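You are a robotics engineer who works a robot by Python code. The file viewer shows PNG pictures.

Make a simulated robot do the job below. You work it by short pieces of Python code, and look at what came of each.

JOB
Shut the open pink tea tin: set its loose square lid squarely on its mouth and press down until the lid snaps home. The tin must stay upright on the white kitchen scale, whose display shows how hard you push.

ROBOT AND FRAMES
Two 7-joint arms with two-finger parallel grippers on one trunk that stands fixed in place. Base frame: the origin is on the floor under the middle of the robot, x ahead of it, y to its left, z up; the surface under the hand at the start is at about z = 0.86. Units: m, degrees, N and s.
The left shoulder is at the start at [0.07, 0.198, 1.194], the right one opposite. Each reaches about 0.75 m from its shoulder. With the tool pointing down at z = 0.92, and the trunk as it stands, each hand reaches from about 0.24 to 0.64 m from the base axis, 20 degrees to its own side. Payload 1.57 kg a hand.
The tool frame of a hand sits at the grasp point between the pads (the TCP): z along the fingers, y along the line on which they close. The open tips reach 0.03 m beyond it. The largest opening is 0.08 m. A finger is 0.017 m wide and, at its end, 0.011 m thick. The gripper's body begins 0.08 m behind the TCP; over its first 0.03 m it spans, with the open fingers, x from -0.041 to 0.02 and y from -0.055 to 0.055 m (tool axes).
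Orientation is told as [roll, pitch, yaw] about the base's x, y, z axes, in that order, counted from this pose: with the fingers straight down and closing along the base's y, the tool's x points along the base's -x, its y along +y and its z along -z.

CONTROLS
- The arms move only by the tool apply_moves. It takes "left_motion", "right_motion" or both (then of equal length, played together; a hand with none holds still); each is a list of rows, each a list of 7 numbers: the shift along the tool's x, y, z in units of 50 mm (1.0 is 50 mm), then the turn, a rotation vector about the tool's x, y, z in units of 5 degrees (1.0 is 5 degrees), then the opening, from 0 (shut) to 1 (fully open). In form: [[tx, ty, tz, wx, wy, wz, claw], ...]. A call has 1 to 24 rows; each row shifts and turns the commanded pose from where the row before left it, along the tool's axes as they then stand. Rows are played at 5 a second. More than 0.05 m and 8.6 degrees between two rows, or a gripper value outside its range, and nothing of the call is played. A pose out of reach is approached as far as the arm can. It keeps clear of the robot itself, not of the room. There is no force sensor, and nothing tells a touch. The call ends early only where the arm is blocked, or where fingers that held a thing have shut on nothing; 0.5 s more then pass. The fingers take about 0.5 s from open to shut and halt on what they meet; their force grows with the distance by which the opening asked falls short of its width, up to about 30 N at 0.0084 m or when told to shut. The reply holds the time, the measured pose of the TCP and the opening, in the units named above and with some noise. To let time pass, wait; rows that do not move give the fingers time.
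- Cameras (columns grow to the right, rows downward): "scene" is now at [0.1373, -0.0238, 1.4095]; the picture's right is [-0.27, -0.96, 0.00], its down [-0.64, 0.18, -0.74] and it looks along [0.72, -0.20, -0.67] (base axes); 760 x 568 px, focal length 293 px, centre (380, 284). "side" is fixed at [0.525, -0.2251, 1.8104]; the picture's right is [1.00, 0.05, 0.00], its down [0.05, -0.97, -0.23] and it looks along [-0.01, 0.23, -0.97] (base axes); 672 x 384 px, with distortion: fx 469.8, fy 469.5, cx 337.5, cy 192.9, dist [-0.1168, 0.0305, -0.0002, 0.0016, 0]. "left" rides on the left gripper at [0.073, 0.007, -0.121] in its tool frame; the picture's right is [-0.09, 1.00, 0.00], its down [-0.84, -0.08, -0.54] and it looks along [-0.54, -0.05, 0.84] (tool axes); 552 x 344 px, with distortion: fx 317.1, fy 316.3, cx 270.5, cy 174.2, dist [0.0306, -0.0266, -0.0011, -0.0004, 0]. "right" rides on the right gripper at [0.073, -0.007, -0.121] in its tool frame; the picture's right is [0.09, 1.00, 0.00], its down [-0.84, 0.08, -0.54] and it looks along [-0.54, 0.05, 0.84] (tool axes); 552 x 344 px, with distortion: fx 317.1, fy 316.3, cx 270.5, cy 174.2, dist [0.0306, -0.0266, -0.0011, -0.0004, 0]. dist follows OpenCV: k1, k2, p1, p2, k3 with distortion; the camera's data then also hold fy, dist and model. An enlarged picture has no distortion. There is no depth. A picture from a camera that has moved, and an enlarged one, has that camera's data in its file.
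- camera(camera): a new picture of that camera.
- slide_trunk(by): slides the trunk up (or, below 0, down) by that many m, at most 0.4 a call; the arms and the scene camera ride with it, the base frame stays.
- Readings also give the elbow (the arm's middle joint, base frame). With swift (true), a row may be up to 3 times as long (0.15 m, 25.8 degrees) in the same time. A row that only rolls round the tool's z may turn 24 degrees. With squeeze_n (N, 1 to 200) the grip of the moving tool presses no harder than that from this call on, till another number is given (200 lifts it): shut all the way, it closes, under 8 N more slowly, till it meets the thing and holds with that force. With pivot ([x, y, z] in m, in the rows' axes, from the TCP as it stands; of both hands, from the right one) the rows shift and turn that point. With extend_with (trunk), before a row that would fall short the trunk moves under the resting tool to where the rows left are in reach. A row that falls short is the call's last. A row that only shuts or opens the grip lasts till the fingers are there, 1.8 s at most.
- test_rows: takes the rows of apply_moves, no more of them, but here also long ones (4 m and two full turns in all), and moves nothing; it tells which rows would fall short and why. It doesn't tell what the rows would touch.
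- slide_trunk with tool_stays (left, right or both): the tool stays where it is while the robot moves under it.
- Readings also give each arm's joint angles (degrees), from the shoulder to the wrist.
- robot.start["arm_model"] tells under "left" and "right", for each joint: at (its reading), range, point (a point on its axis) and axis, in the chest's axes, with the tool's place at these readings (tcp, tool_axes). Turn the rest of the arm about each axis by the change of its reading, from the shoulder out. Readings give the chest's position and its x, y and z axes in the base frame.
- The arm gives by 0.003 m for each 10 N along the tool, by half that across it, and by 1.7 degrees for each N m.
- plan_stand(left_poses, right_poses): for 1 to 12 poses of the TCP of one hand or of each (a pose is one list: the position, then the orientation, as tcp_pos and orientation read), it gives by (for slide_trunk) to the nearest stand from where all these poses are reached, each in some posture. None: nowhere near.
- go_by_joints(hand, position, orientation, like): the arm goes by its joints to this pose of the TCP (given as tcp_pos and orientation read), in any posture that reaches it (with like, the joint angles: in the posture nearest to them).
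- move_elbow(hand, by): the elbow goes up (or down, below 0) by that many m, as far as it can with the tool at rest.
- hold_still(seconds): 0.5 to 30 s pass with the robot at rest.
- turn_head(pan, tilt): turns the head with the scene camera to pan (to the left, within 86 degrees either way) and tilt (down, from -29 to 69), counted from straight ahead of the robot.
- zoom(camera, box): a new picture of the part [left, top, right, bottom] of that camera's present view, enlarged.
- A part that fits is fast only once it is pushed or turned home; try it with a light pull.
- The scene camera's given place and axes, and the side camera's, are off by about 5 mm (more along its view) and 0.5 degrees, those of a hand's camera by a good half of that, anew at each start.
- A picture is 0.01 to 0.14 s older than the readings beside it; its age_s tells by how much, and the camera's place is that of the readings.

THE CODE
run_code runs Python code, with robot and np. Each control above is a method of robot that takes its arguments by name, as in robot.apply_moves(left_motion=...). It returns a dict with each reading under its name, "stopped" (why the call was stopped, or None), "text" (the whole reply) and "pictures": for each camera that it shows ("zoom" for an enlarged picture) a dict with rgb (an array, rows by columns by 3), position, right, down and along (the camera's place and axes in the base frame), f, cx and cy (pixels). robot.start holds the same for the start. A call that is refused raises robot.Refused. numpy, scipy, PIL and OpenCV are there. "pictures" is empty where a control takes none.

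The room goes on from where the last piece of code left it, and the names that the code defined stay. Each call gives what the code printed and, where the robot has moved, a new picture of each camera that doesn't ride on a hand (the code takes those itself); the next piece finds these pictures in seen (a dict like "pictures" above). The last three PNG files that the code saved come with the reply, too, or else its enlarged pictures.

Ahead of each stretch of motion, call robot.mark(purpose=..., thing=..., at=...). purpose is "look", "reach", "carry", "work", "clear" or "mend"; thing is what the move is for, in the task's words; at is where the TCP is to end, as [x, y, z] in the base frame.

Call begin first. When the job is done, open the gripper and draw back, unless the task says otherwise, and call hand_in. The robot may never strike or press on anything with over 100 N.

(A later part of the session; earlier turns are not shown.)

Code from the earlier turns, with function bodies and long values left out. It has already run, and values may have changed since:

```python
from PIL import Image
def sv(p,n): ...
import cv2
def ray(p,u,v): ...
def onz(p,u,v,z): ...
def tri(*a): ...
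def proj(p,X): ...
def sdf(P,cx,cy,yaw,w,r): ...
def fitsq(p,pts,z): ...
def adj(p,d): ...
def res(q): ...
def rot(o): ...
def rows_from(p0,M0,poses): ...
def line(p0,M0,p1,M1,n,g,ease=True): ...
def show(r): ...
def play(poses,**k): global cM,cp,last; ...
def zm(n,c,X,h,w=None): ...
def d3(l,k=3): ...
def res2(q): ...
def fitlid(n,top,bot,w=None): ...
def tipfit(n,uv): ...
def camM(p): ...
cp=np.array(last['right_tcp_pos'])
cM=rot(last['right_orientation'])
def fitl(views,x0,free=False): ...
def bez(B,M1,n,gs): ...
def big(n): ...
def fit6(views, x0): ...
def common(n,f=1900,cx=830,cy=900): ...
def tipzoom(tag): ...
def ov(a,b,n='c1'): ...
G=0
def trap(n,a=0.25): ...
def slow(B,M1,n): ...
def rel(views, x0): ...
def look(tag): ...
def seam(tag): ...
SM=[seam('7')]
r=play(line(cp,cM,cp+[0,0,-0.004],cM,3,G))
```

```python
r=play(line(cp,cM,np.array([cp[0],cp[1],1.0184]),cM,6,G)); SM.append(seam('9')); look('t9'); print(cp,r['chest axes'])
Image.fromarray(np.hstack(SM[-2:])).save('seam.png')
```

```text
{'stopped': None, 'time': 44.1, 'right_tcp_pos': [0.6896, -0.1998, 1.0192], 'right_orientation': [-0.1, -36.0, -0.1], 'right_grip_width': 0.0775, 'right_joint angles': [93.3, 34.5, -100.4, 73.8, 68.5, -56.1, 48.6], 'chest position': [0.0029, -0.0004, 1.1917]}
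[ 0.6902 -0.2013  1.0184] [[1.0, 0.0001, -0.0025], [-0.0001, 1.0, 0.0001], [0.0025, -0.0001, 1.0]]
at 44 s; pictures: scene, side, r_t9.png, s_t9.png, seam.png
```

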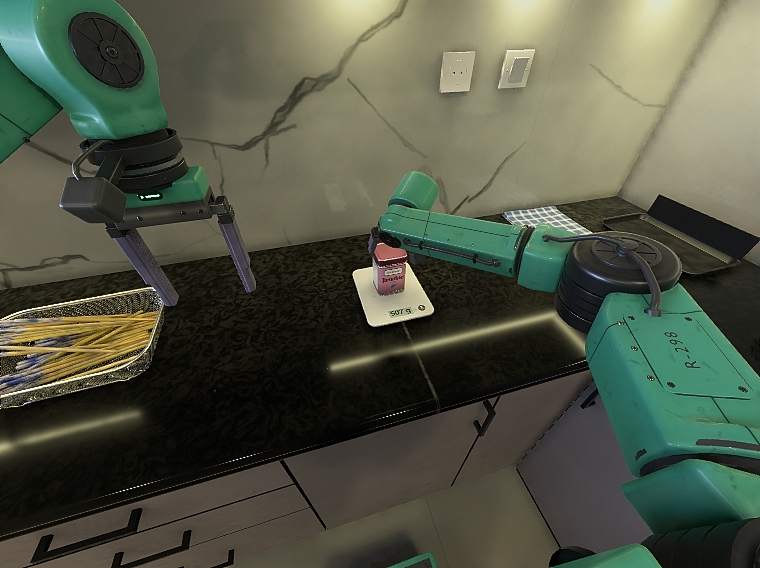

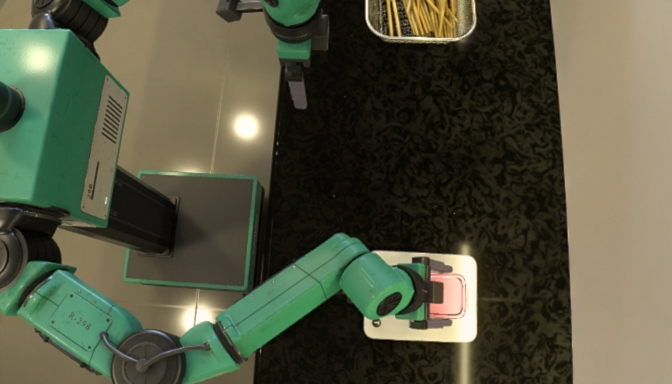

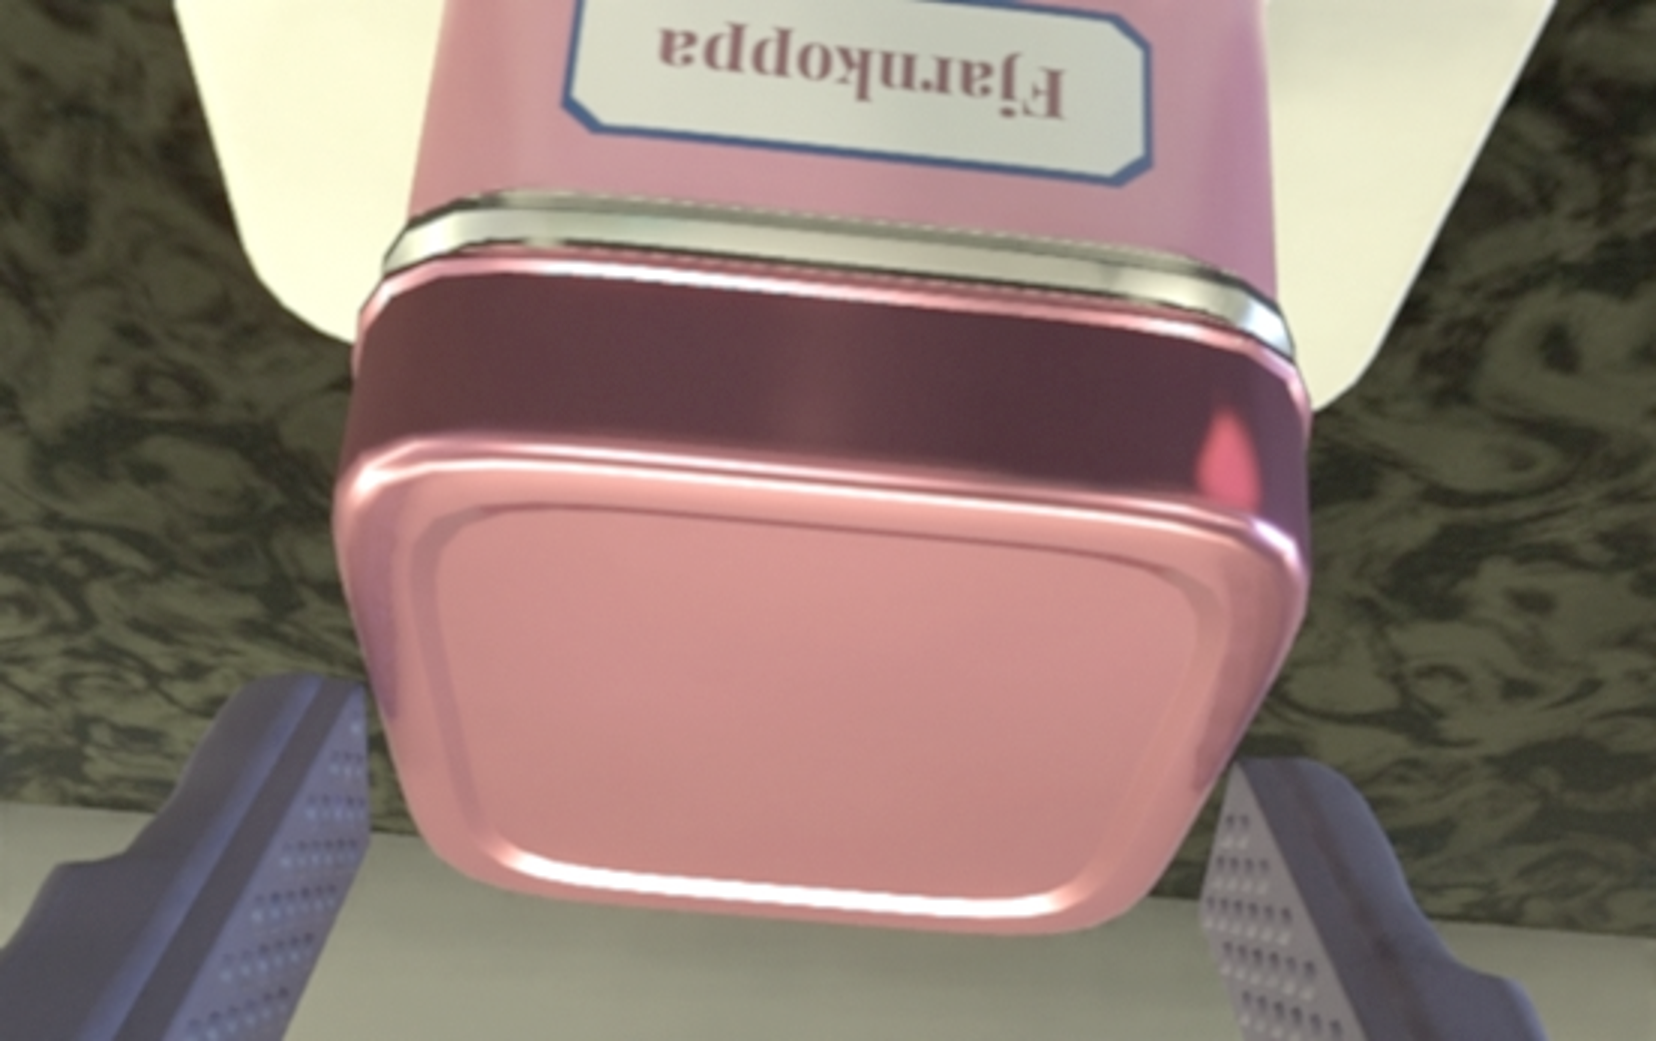

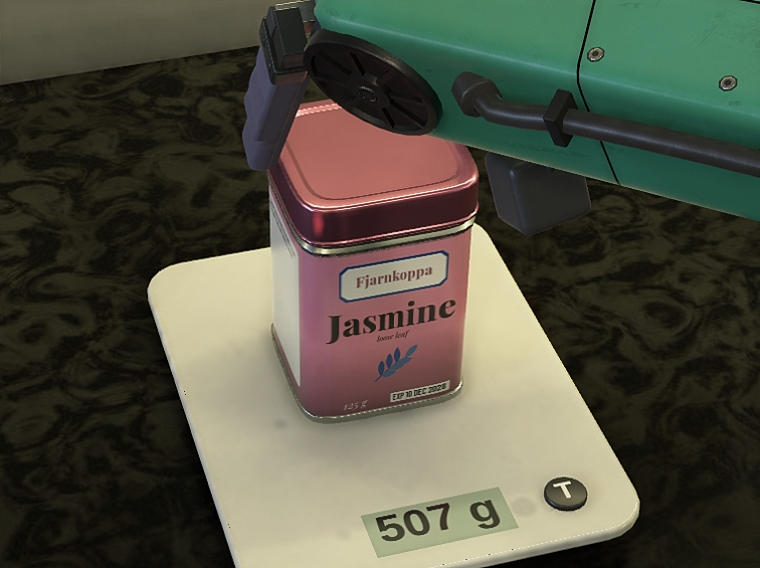

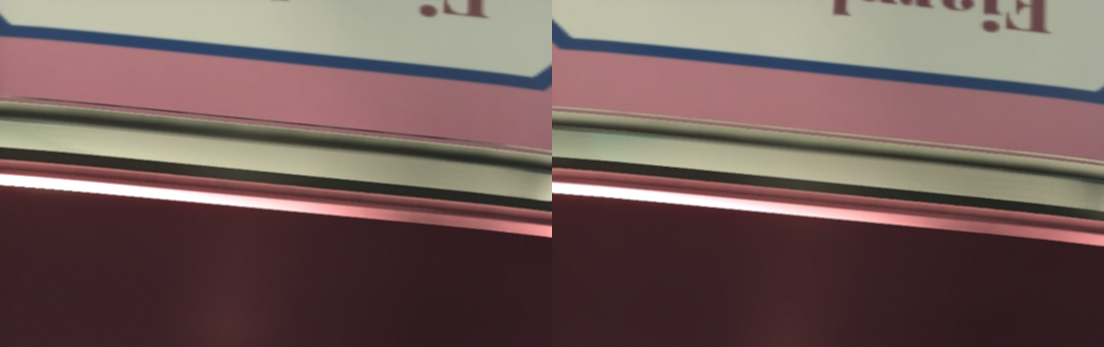

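```python
r=robot.hold_still(seconds=1.0); show(r); print(r['chest axes']); zm('s_t10','scene',[0.67,-0.2006,0.94],47);
```

```text
{'stopped': None, 'time': 45.1, 'right_tcp_pos': [0.6896, -0.1998, 1.0193], 'right_orientation': [-0.1, -36.0, -0.1], 'right_grip_width': 0.0775, 'right_joint angles': [93.4, 34.5, -100.4, 73.9, 68.5, -56.2, 48.6], 'chest position': [0.0033, -0.0004, 1.1919]}
[[1.0, 0.0, -0.0028], [0.0, 1.0, 0.0001], [0.0028, -0.0001, 1.0]]
at 45 s; pictures: scene, side, s_t10.png
```

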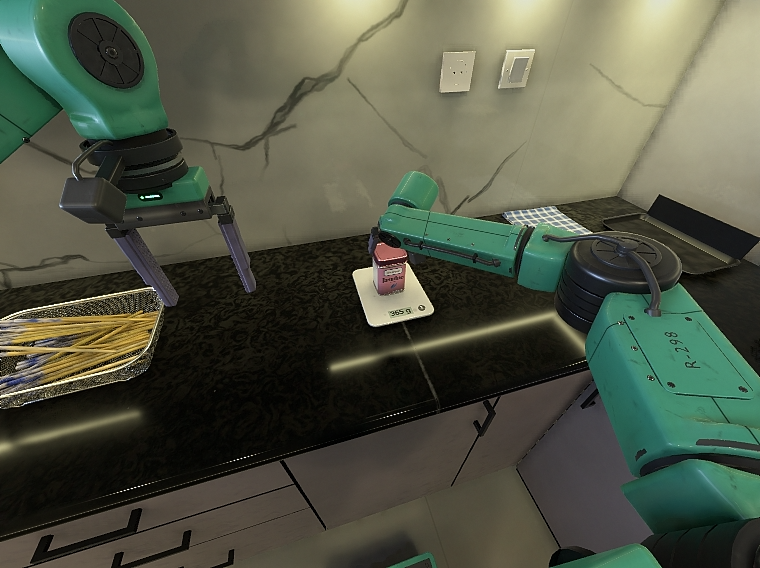

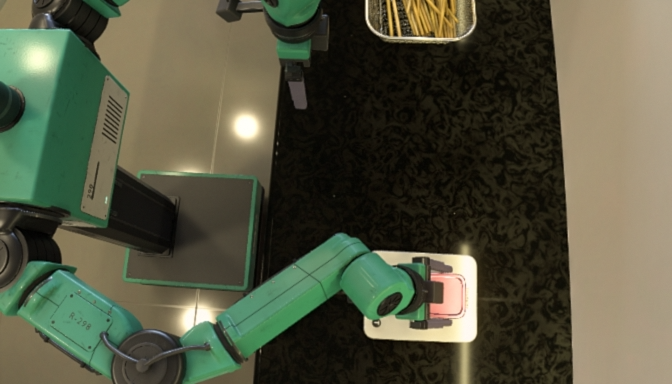

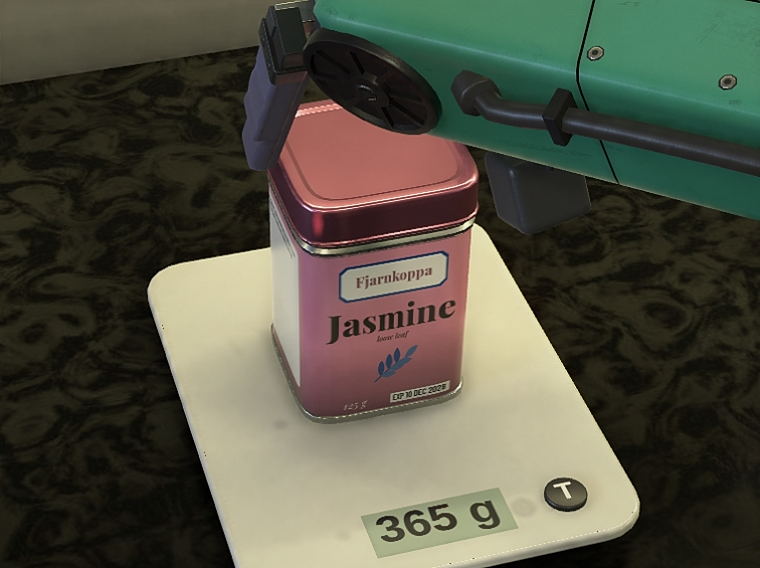

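```python
c1=cp+[0,0,0.0016]
r=play(line(cp,cM,c1,cM,2,G)+[(c1,cM,G)]*3); SM.append(seam('11')); zm('s_t11','scene',[0.67,-0.2006,0.94],47); print(cp,r['chest axes'])
Image.fromarray(np.hstack(SM[-2:])).save('seam.png')
```

```text
{'stopped': None, 'time': 46.8, 'right_tcp_pos': [0.6904, -0.1991, 1.0211], 'right_orientation': [0.0, -35.7, -0.2], 'right_grip_width': 0.0777, 'right_joint angles': [93.5, 34.8, -100.3, 74.5, 68.5, -56.5, 48.9], 'chest position': [0.0044, -0.0005, 1.1924]}
[ 0.6902 -0.2013  1.02  ] [[1.0, 0.0, -0.0037], [0.0, 1.0, 0.0002], [0.0037, -0.0002, 1.0]]
at 47 s; pictures: scene, side, r_s11.png, s_t11.png, seam.png
```

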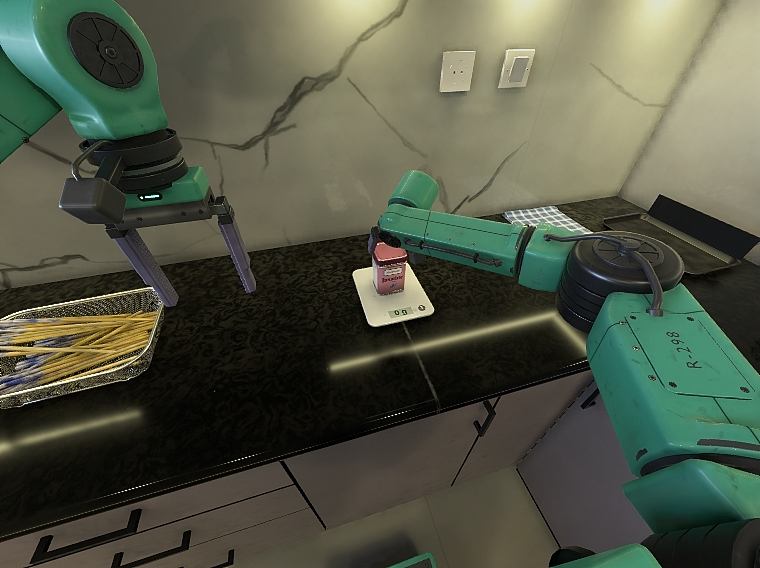

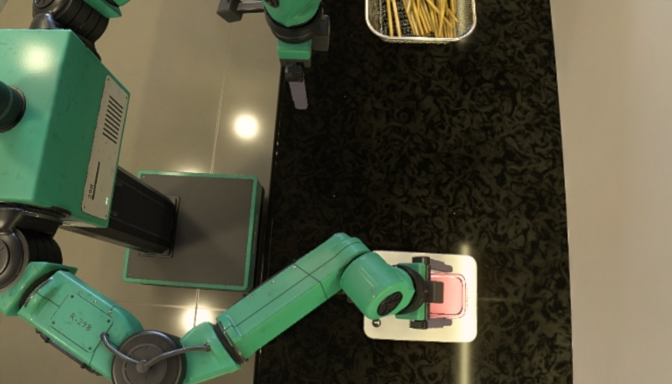

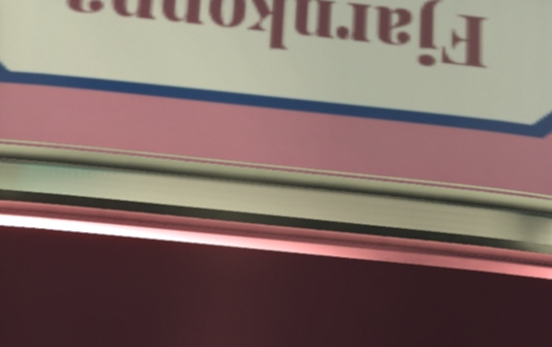

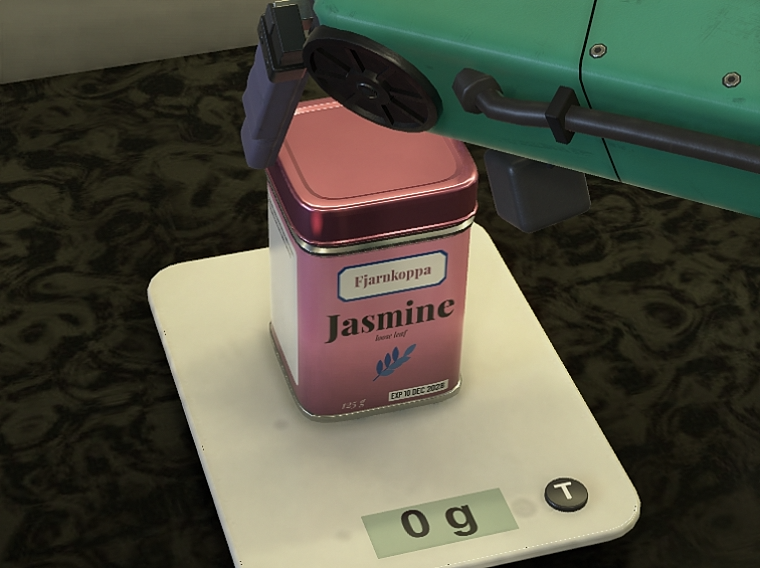

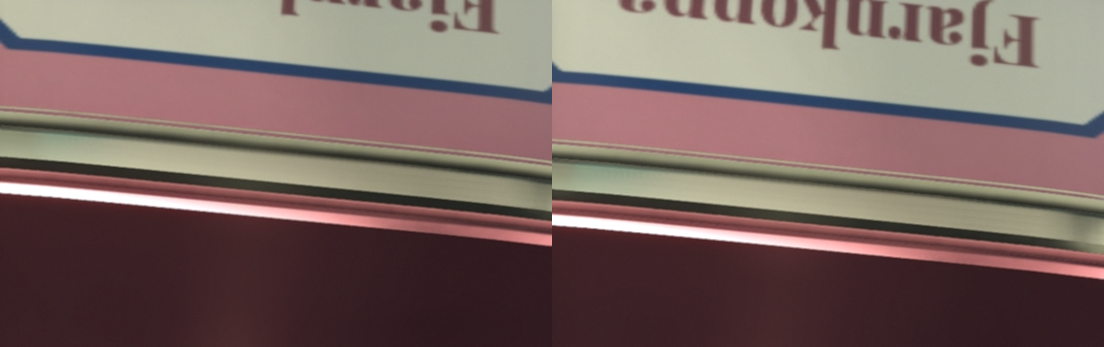

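```python
c1=cp+[0,0,-0.0018]
r=play(line(cp,cM,c1,cM,3,G))
robot.mark(purpose='clear',thing='square lid',at=[0.60,-0.23,1.13])
r=play([(c1,cM,1)]+line(c1,cM,c1+[0,0,0.004],cM,2,1))
look('t12')
```

```text
{'stopped': None, 'time': 47.9, 'right_tcp_pos': [0.689, -0.1995, 1.021], 'right_orientation': [0.0, -36.1, -0.1], 'right_grip_width': 0.0777, 'right_joint angles': [93.6, 34.8, -101.3, 74.6, 68.4, -55.6, 49.4], 'chest position': [0.0035, 0.0002, 1.1952]}
{'stopped': None, 'time': 49.0, 'right_tcp_pos': [0.6896, -0.2004, 1.0229], 'right_orientation': [-0.1, -35.8, -0.1], 'right_grip_width': 0.0777, 'right_joint angles': [93.9, 34.8, -101.0, 74.6, 68.8, -56.1, 49.1], 'chest position': [0.0038, -0.0001, 1.1949]}
at 49 s; pictures: scene, side, r_t12.png, s_t12.png
```

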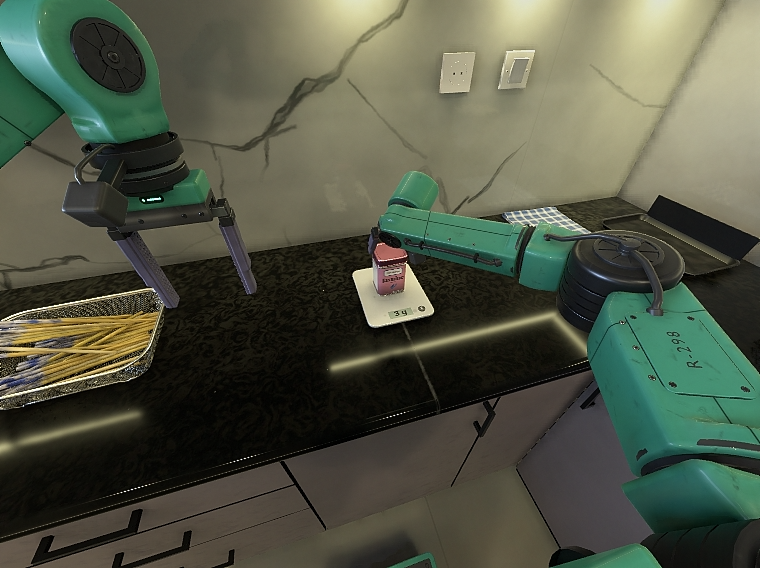

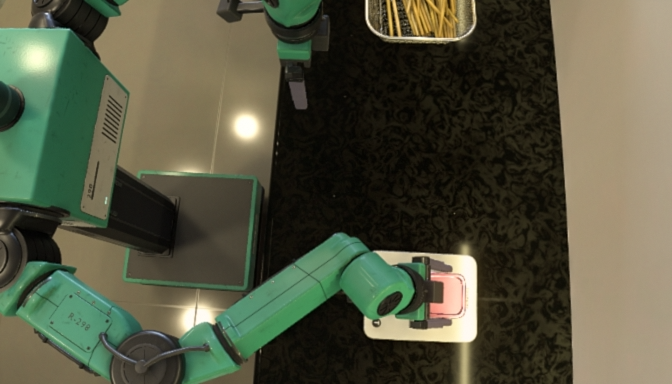

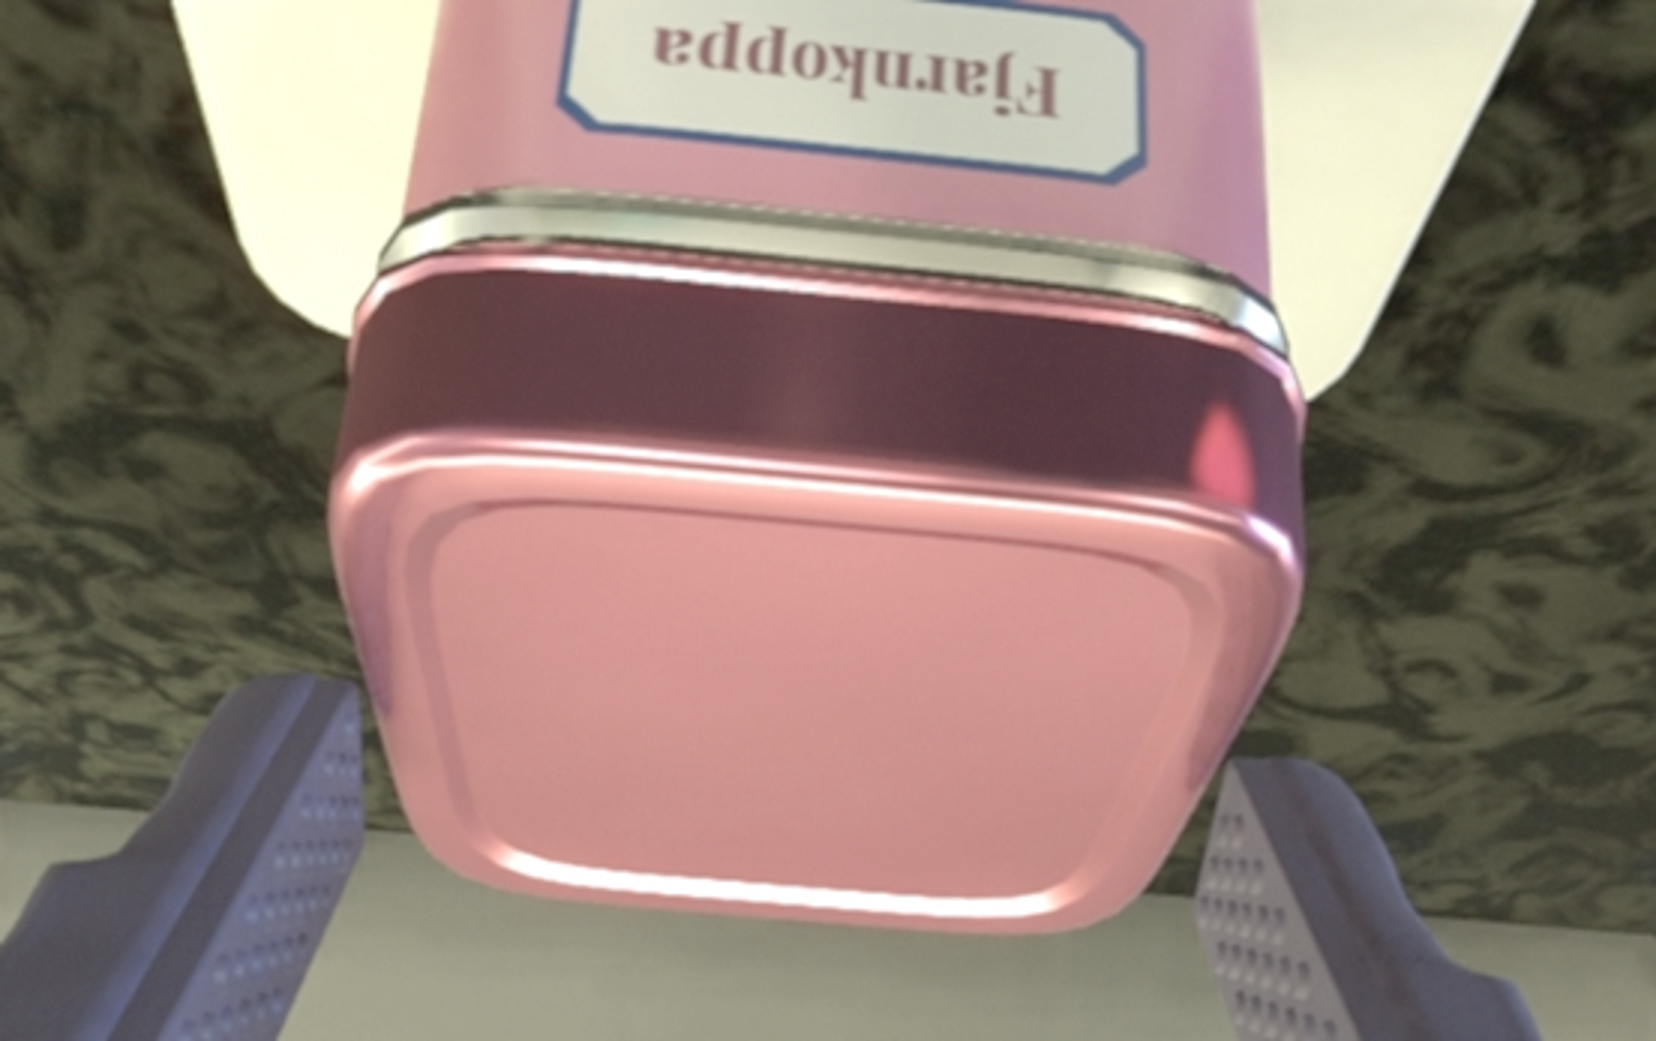

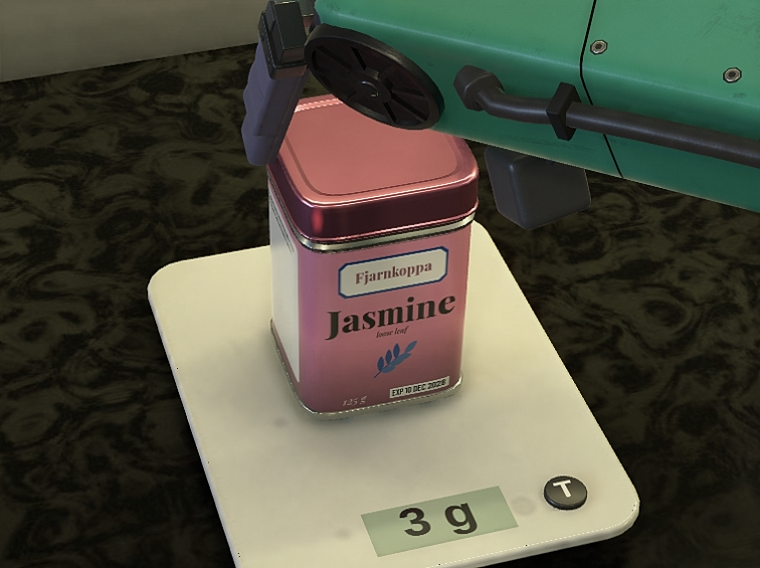

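```python
robot.mark(purpose='mend',thing='pink tea tin',at=[0.690,-0.2,1.019])
c1=cp+[0,0,-0.0045]
r=play(line(cp,cM,c1,cM,4,1))
zm('s_t13','scene',[0.67,-0.2006,0.94],47)
if r['right_grip_width']<0.079:
    r=play([(c1,cM,0.915)],squeeze_n=200)
    r=play([(c1,cM,1)])
look('t14')
```

```text
{'stopped': None, 'time': 50.0, 'right_tcp_pos': [0.6909, -0.1992, 1.0205], 'right_orientation': [-0.3, -36.0, -0.2], 'right_grip_width': 0.0777, 'right_joint angles': [93.5, 34.8, -101.1, 74.4, 68.3, -55.6, 49.3], 'chest position': [0.0034, 0.0002, 1.195]}
{'stopped': None, 'time': 50.6, 'right_tcp_pos': [0.6911, -0.1992, 1.0205], 'right_orientation': [-0.3, -36.0, -0.2], 'right_grip_width': 0.0774, 'right_joint angles': [93.4, 34.6, -101.1, 74.2, 68.4, -55.6, 49.2], 'chest position': [0.003, 0.0002, 1.195]}
{'stopped': None, 'time': 51.2, 'right_tcp_pos': [0.6912, -0.1993, 1.0206], 'right_orientation': [-0.2, -36.0, -0.2], 'right_grip_width': 0.08, 'right_joint angles': [93.4, 34.5, -101.1, 74.1, 68.4, -55.6, 49.2], 'chest position': [0.0032, -0.0008, 1.1949]}
at 51 s; pictures: scene, side, s_t13.png, r_t14.png, s_t14.png
```

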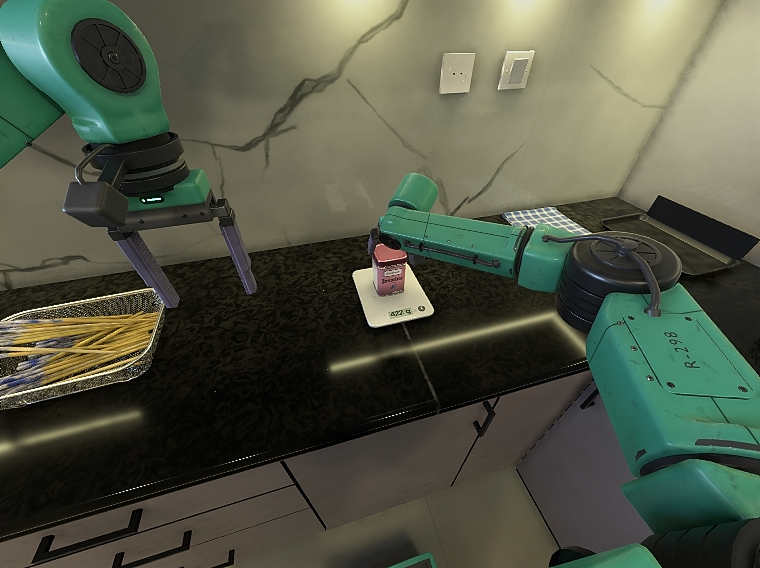

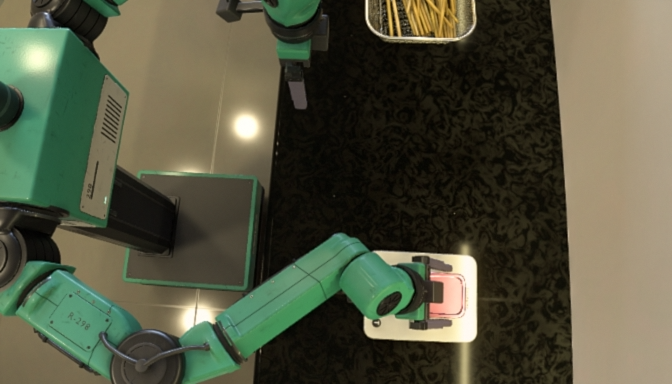

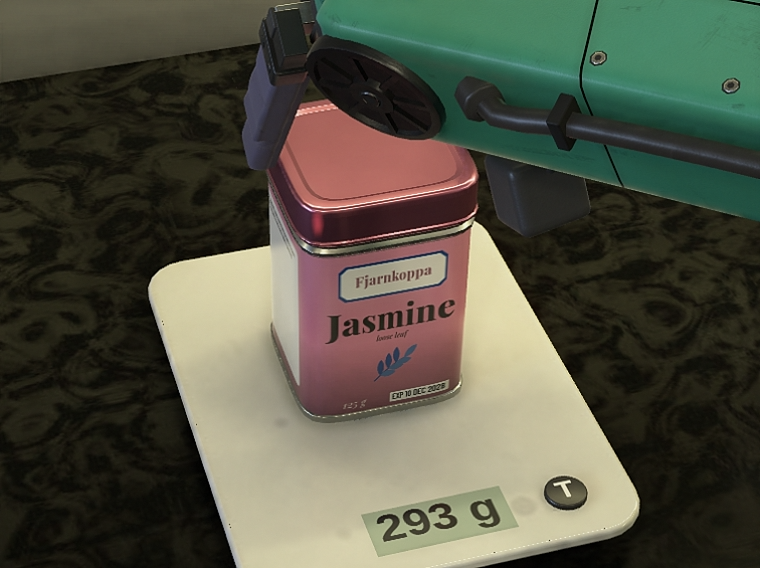

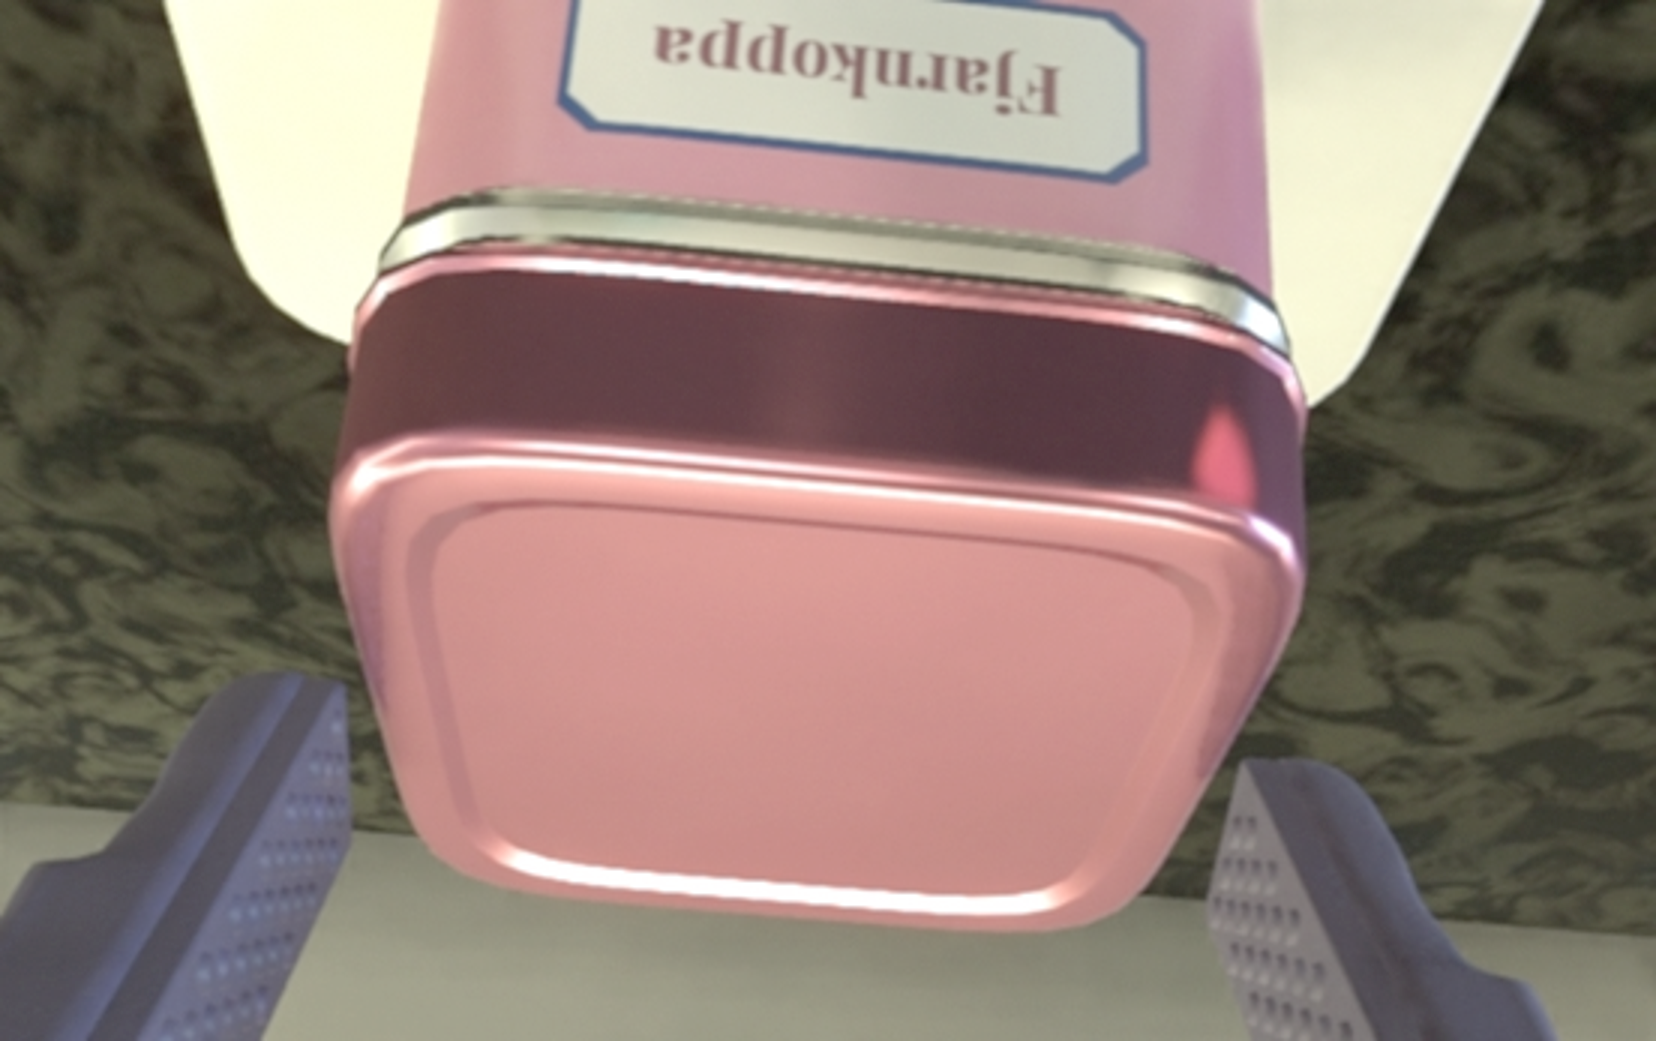

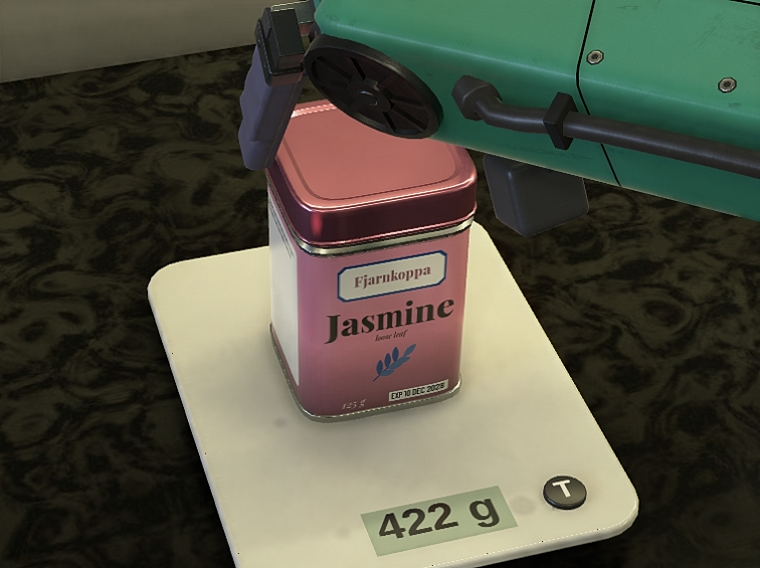

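```python
end=np.array([0.58,-0.27,1.14])
robot.mark(purpose='clear',thing='square lid',at=list(map(float,end)))
def gray(): return cv2.cvtColor(robot.camera(camera='right')['pictures']['right']['rgb'],cv2.COLOR_RGB2GRAY)
a=gray()
r=play(line(cp,cM,cp+[0,0,0.009],cM,3,1))
b=gray(); m=cv2.matchTemplate(b[0:110,220:330],a[30:90,230:320],cv2.TM_CCOEFF_NORMED); _,sc,_,loc=cv2.minMaxLoc(m); print(sc,loc)
if sc>0.6 and loc[1]<25:
    r=play(bez([cp,cp+[0,0,0.05],end+[0.04,0.03,-0.02],end],cM,9,1))
zm('s_f','scene',[0.67,-0.2006,0.94],47); zm('d_f','side',[0.68,-0.2,0.93],55); zm('r_f','right',[0.68,-0.2,0.98],70);
```

```text
{'stopped': None, 'time': 52.1, 'right_tcp_pos': [0.6895, -0.2, 1.0287], 'right_orientation': [-0.3, -36.0, -0.2], 'right_grip_width': 0.08, 'right_joint angles': [94.2, 34.8, -100.5, 74.6, 68.9, -56.7, 48.8], 'chest position': [0.0037, -0.0008, 1.1948]}
0.9586277008056641 (5, 16)
{'stopped': None, 'time': 55.0, 'right_tcp_pos': [0.5813, -0.2675, 1.141], 'right_orientation': [-0.3, -36.0, -0.2], 'right_grip_width': 0.08, 'right_joint angles': [109.6, 62.6, -95.1, 107.0, 76.4, -73.6, 46.9], 'chest position': [0.003, -0.0007, 1.1918]}
at 55 s; pictures: scene, side, s_f.png, d_f.png, r_f.png
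```

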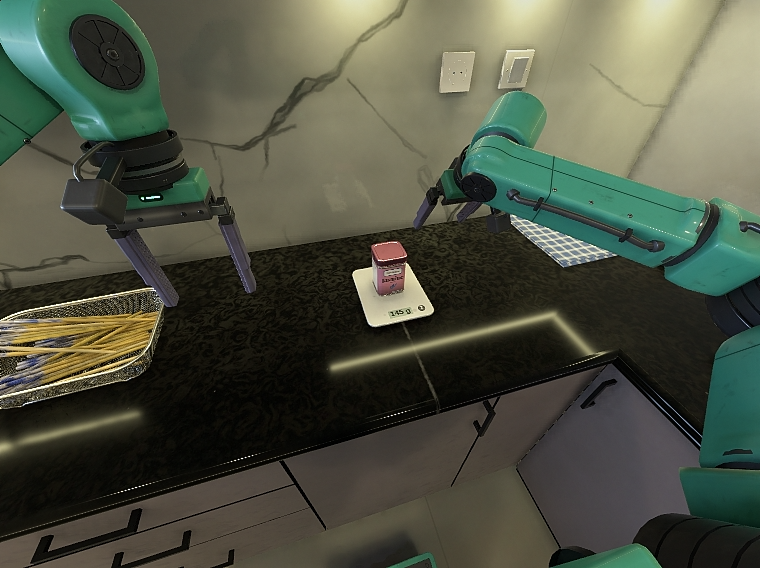

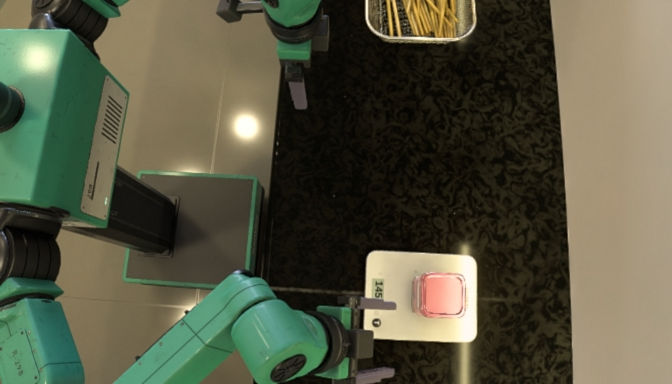

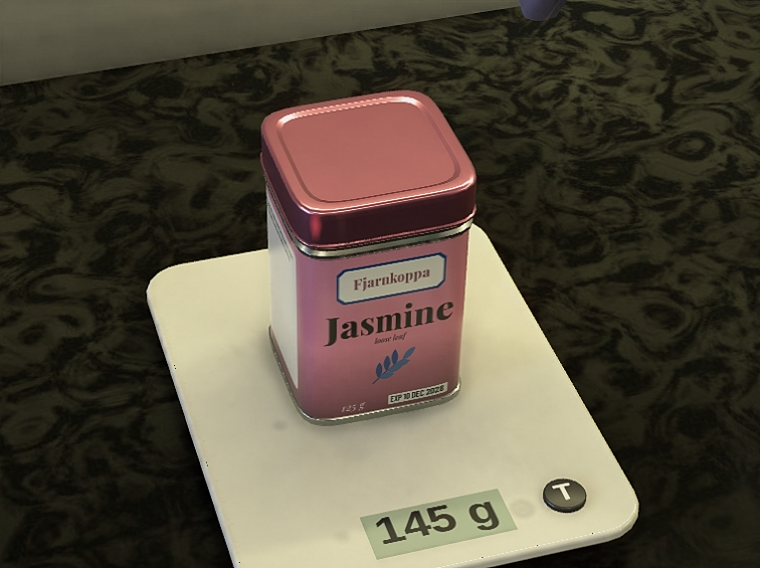

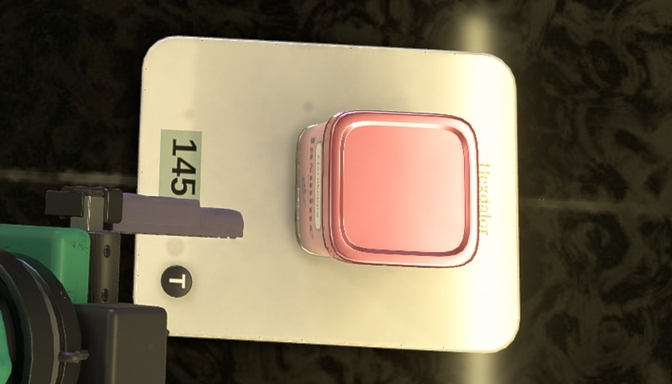

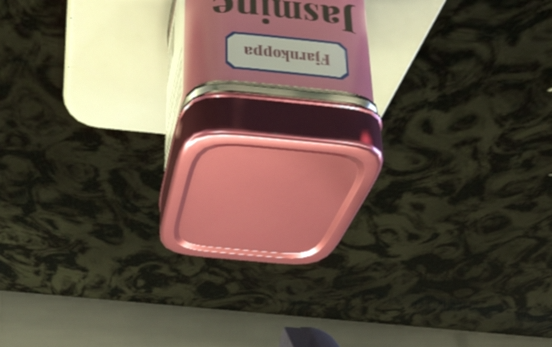

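Request:
hand_in()

```text
Handed in.
```

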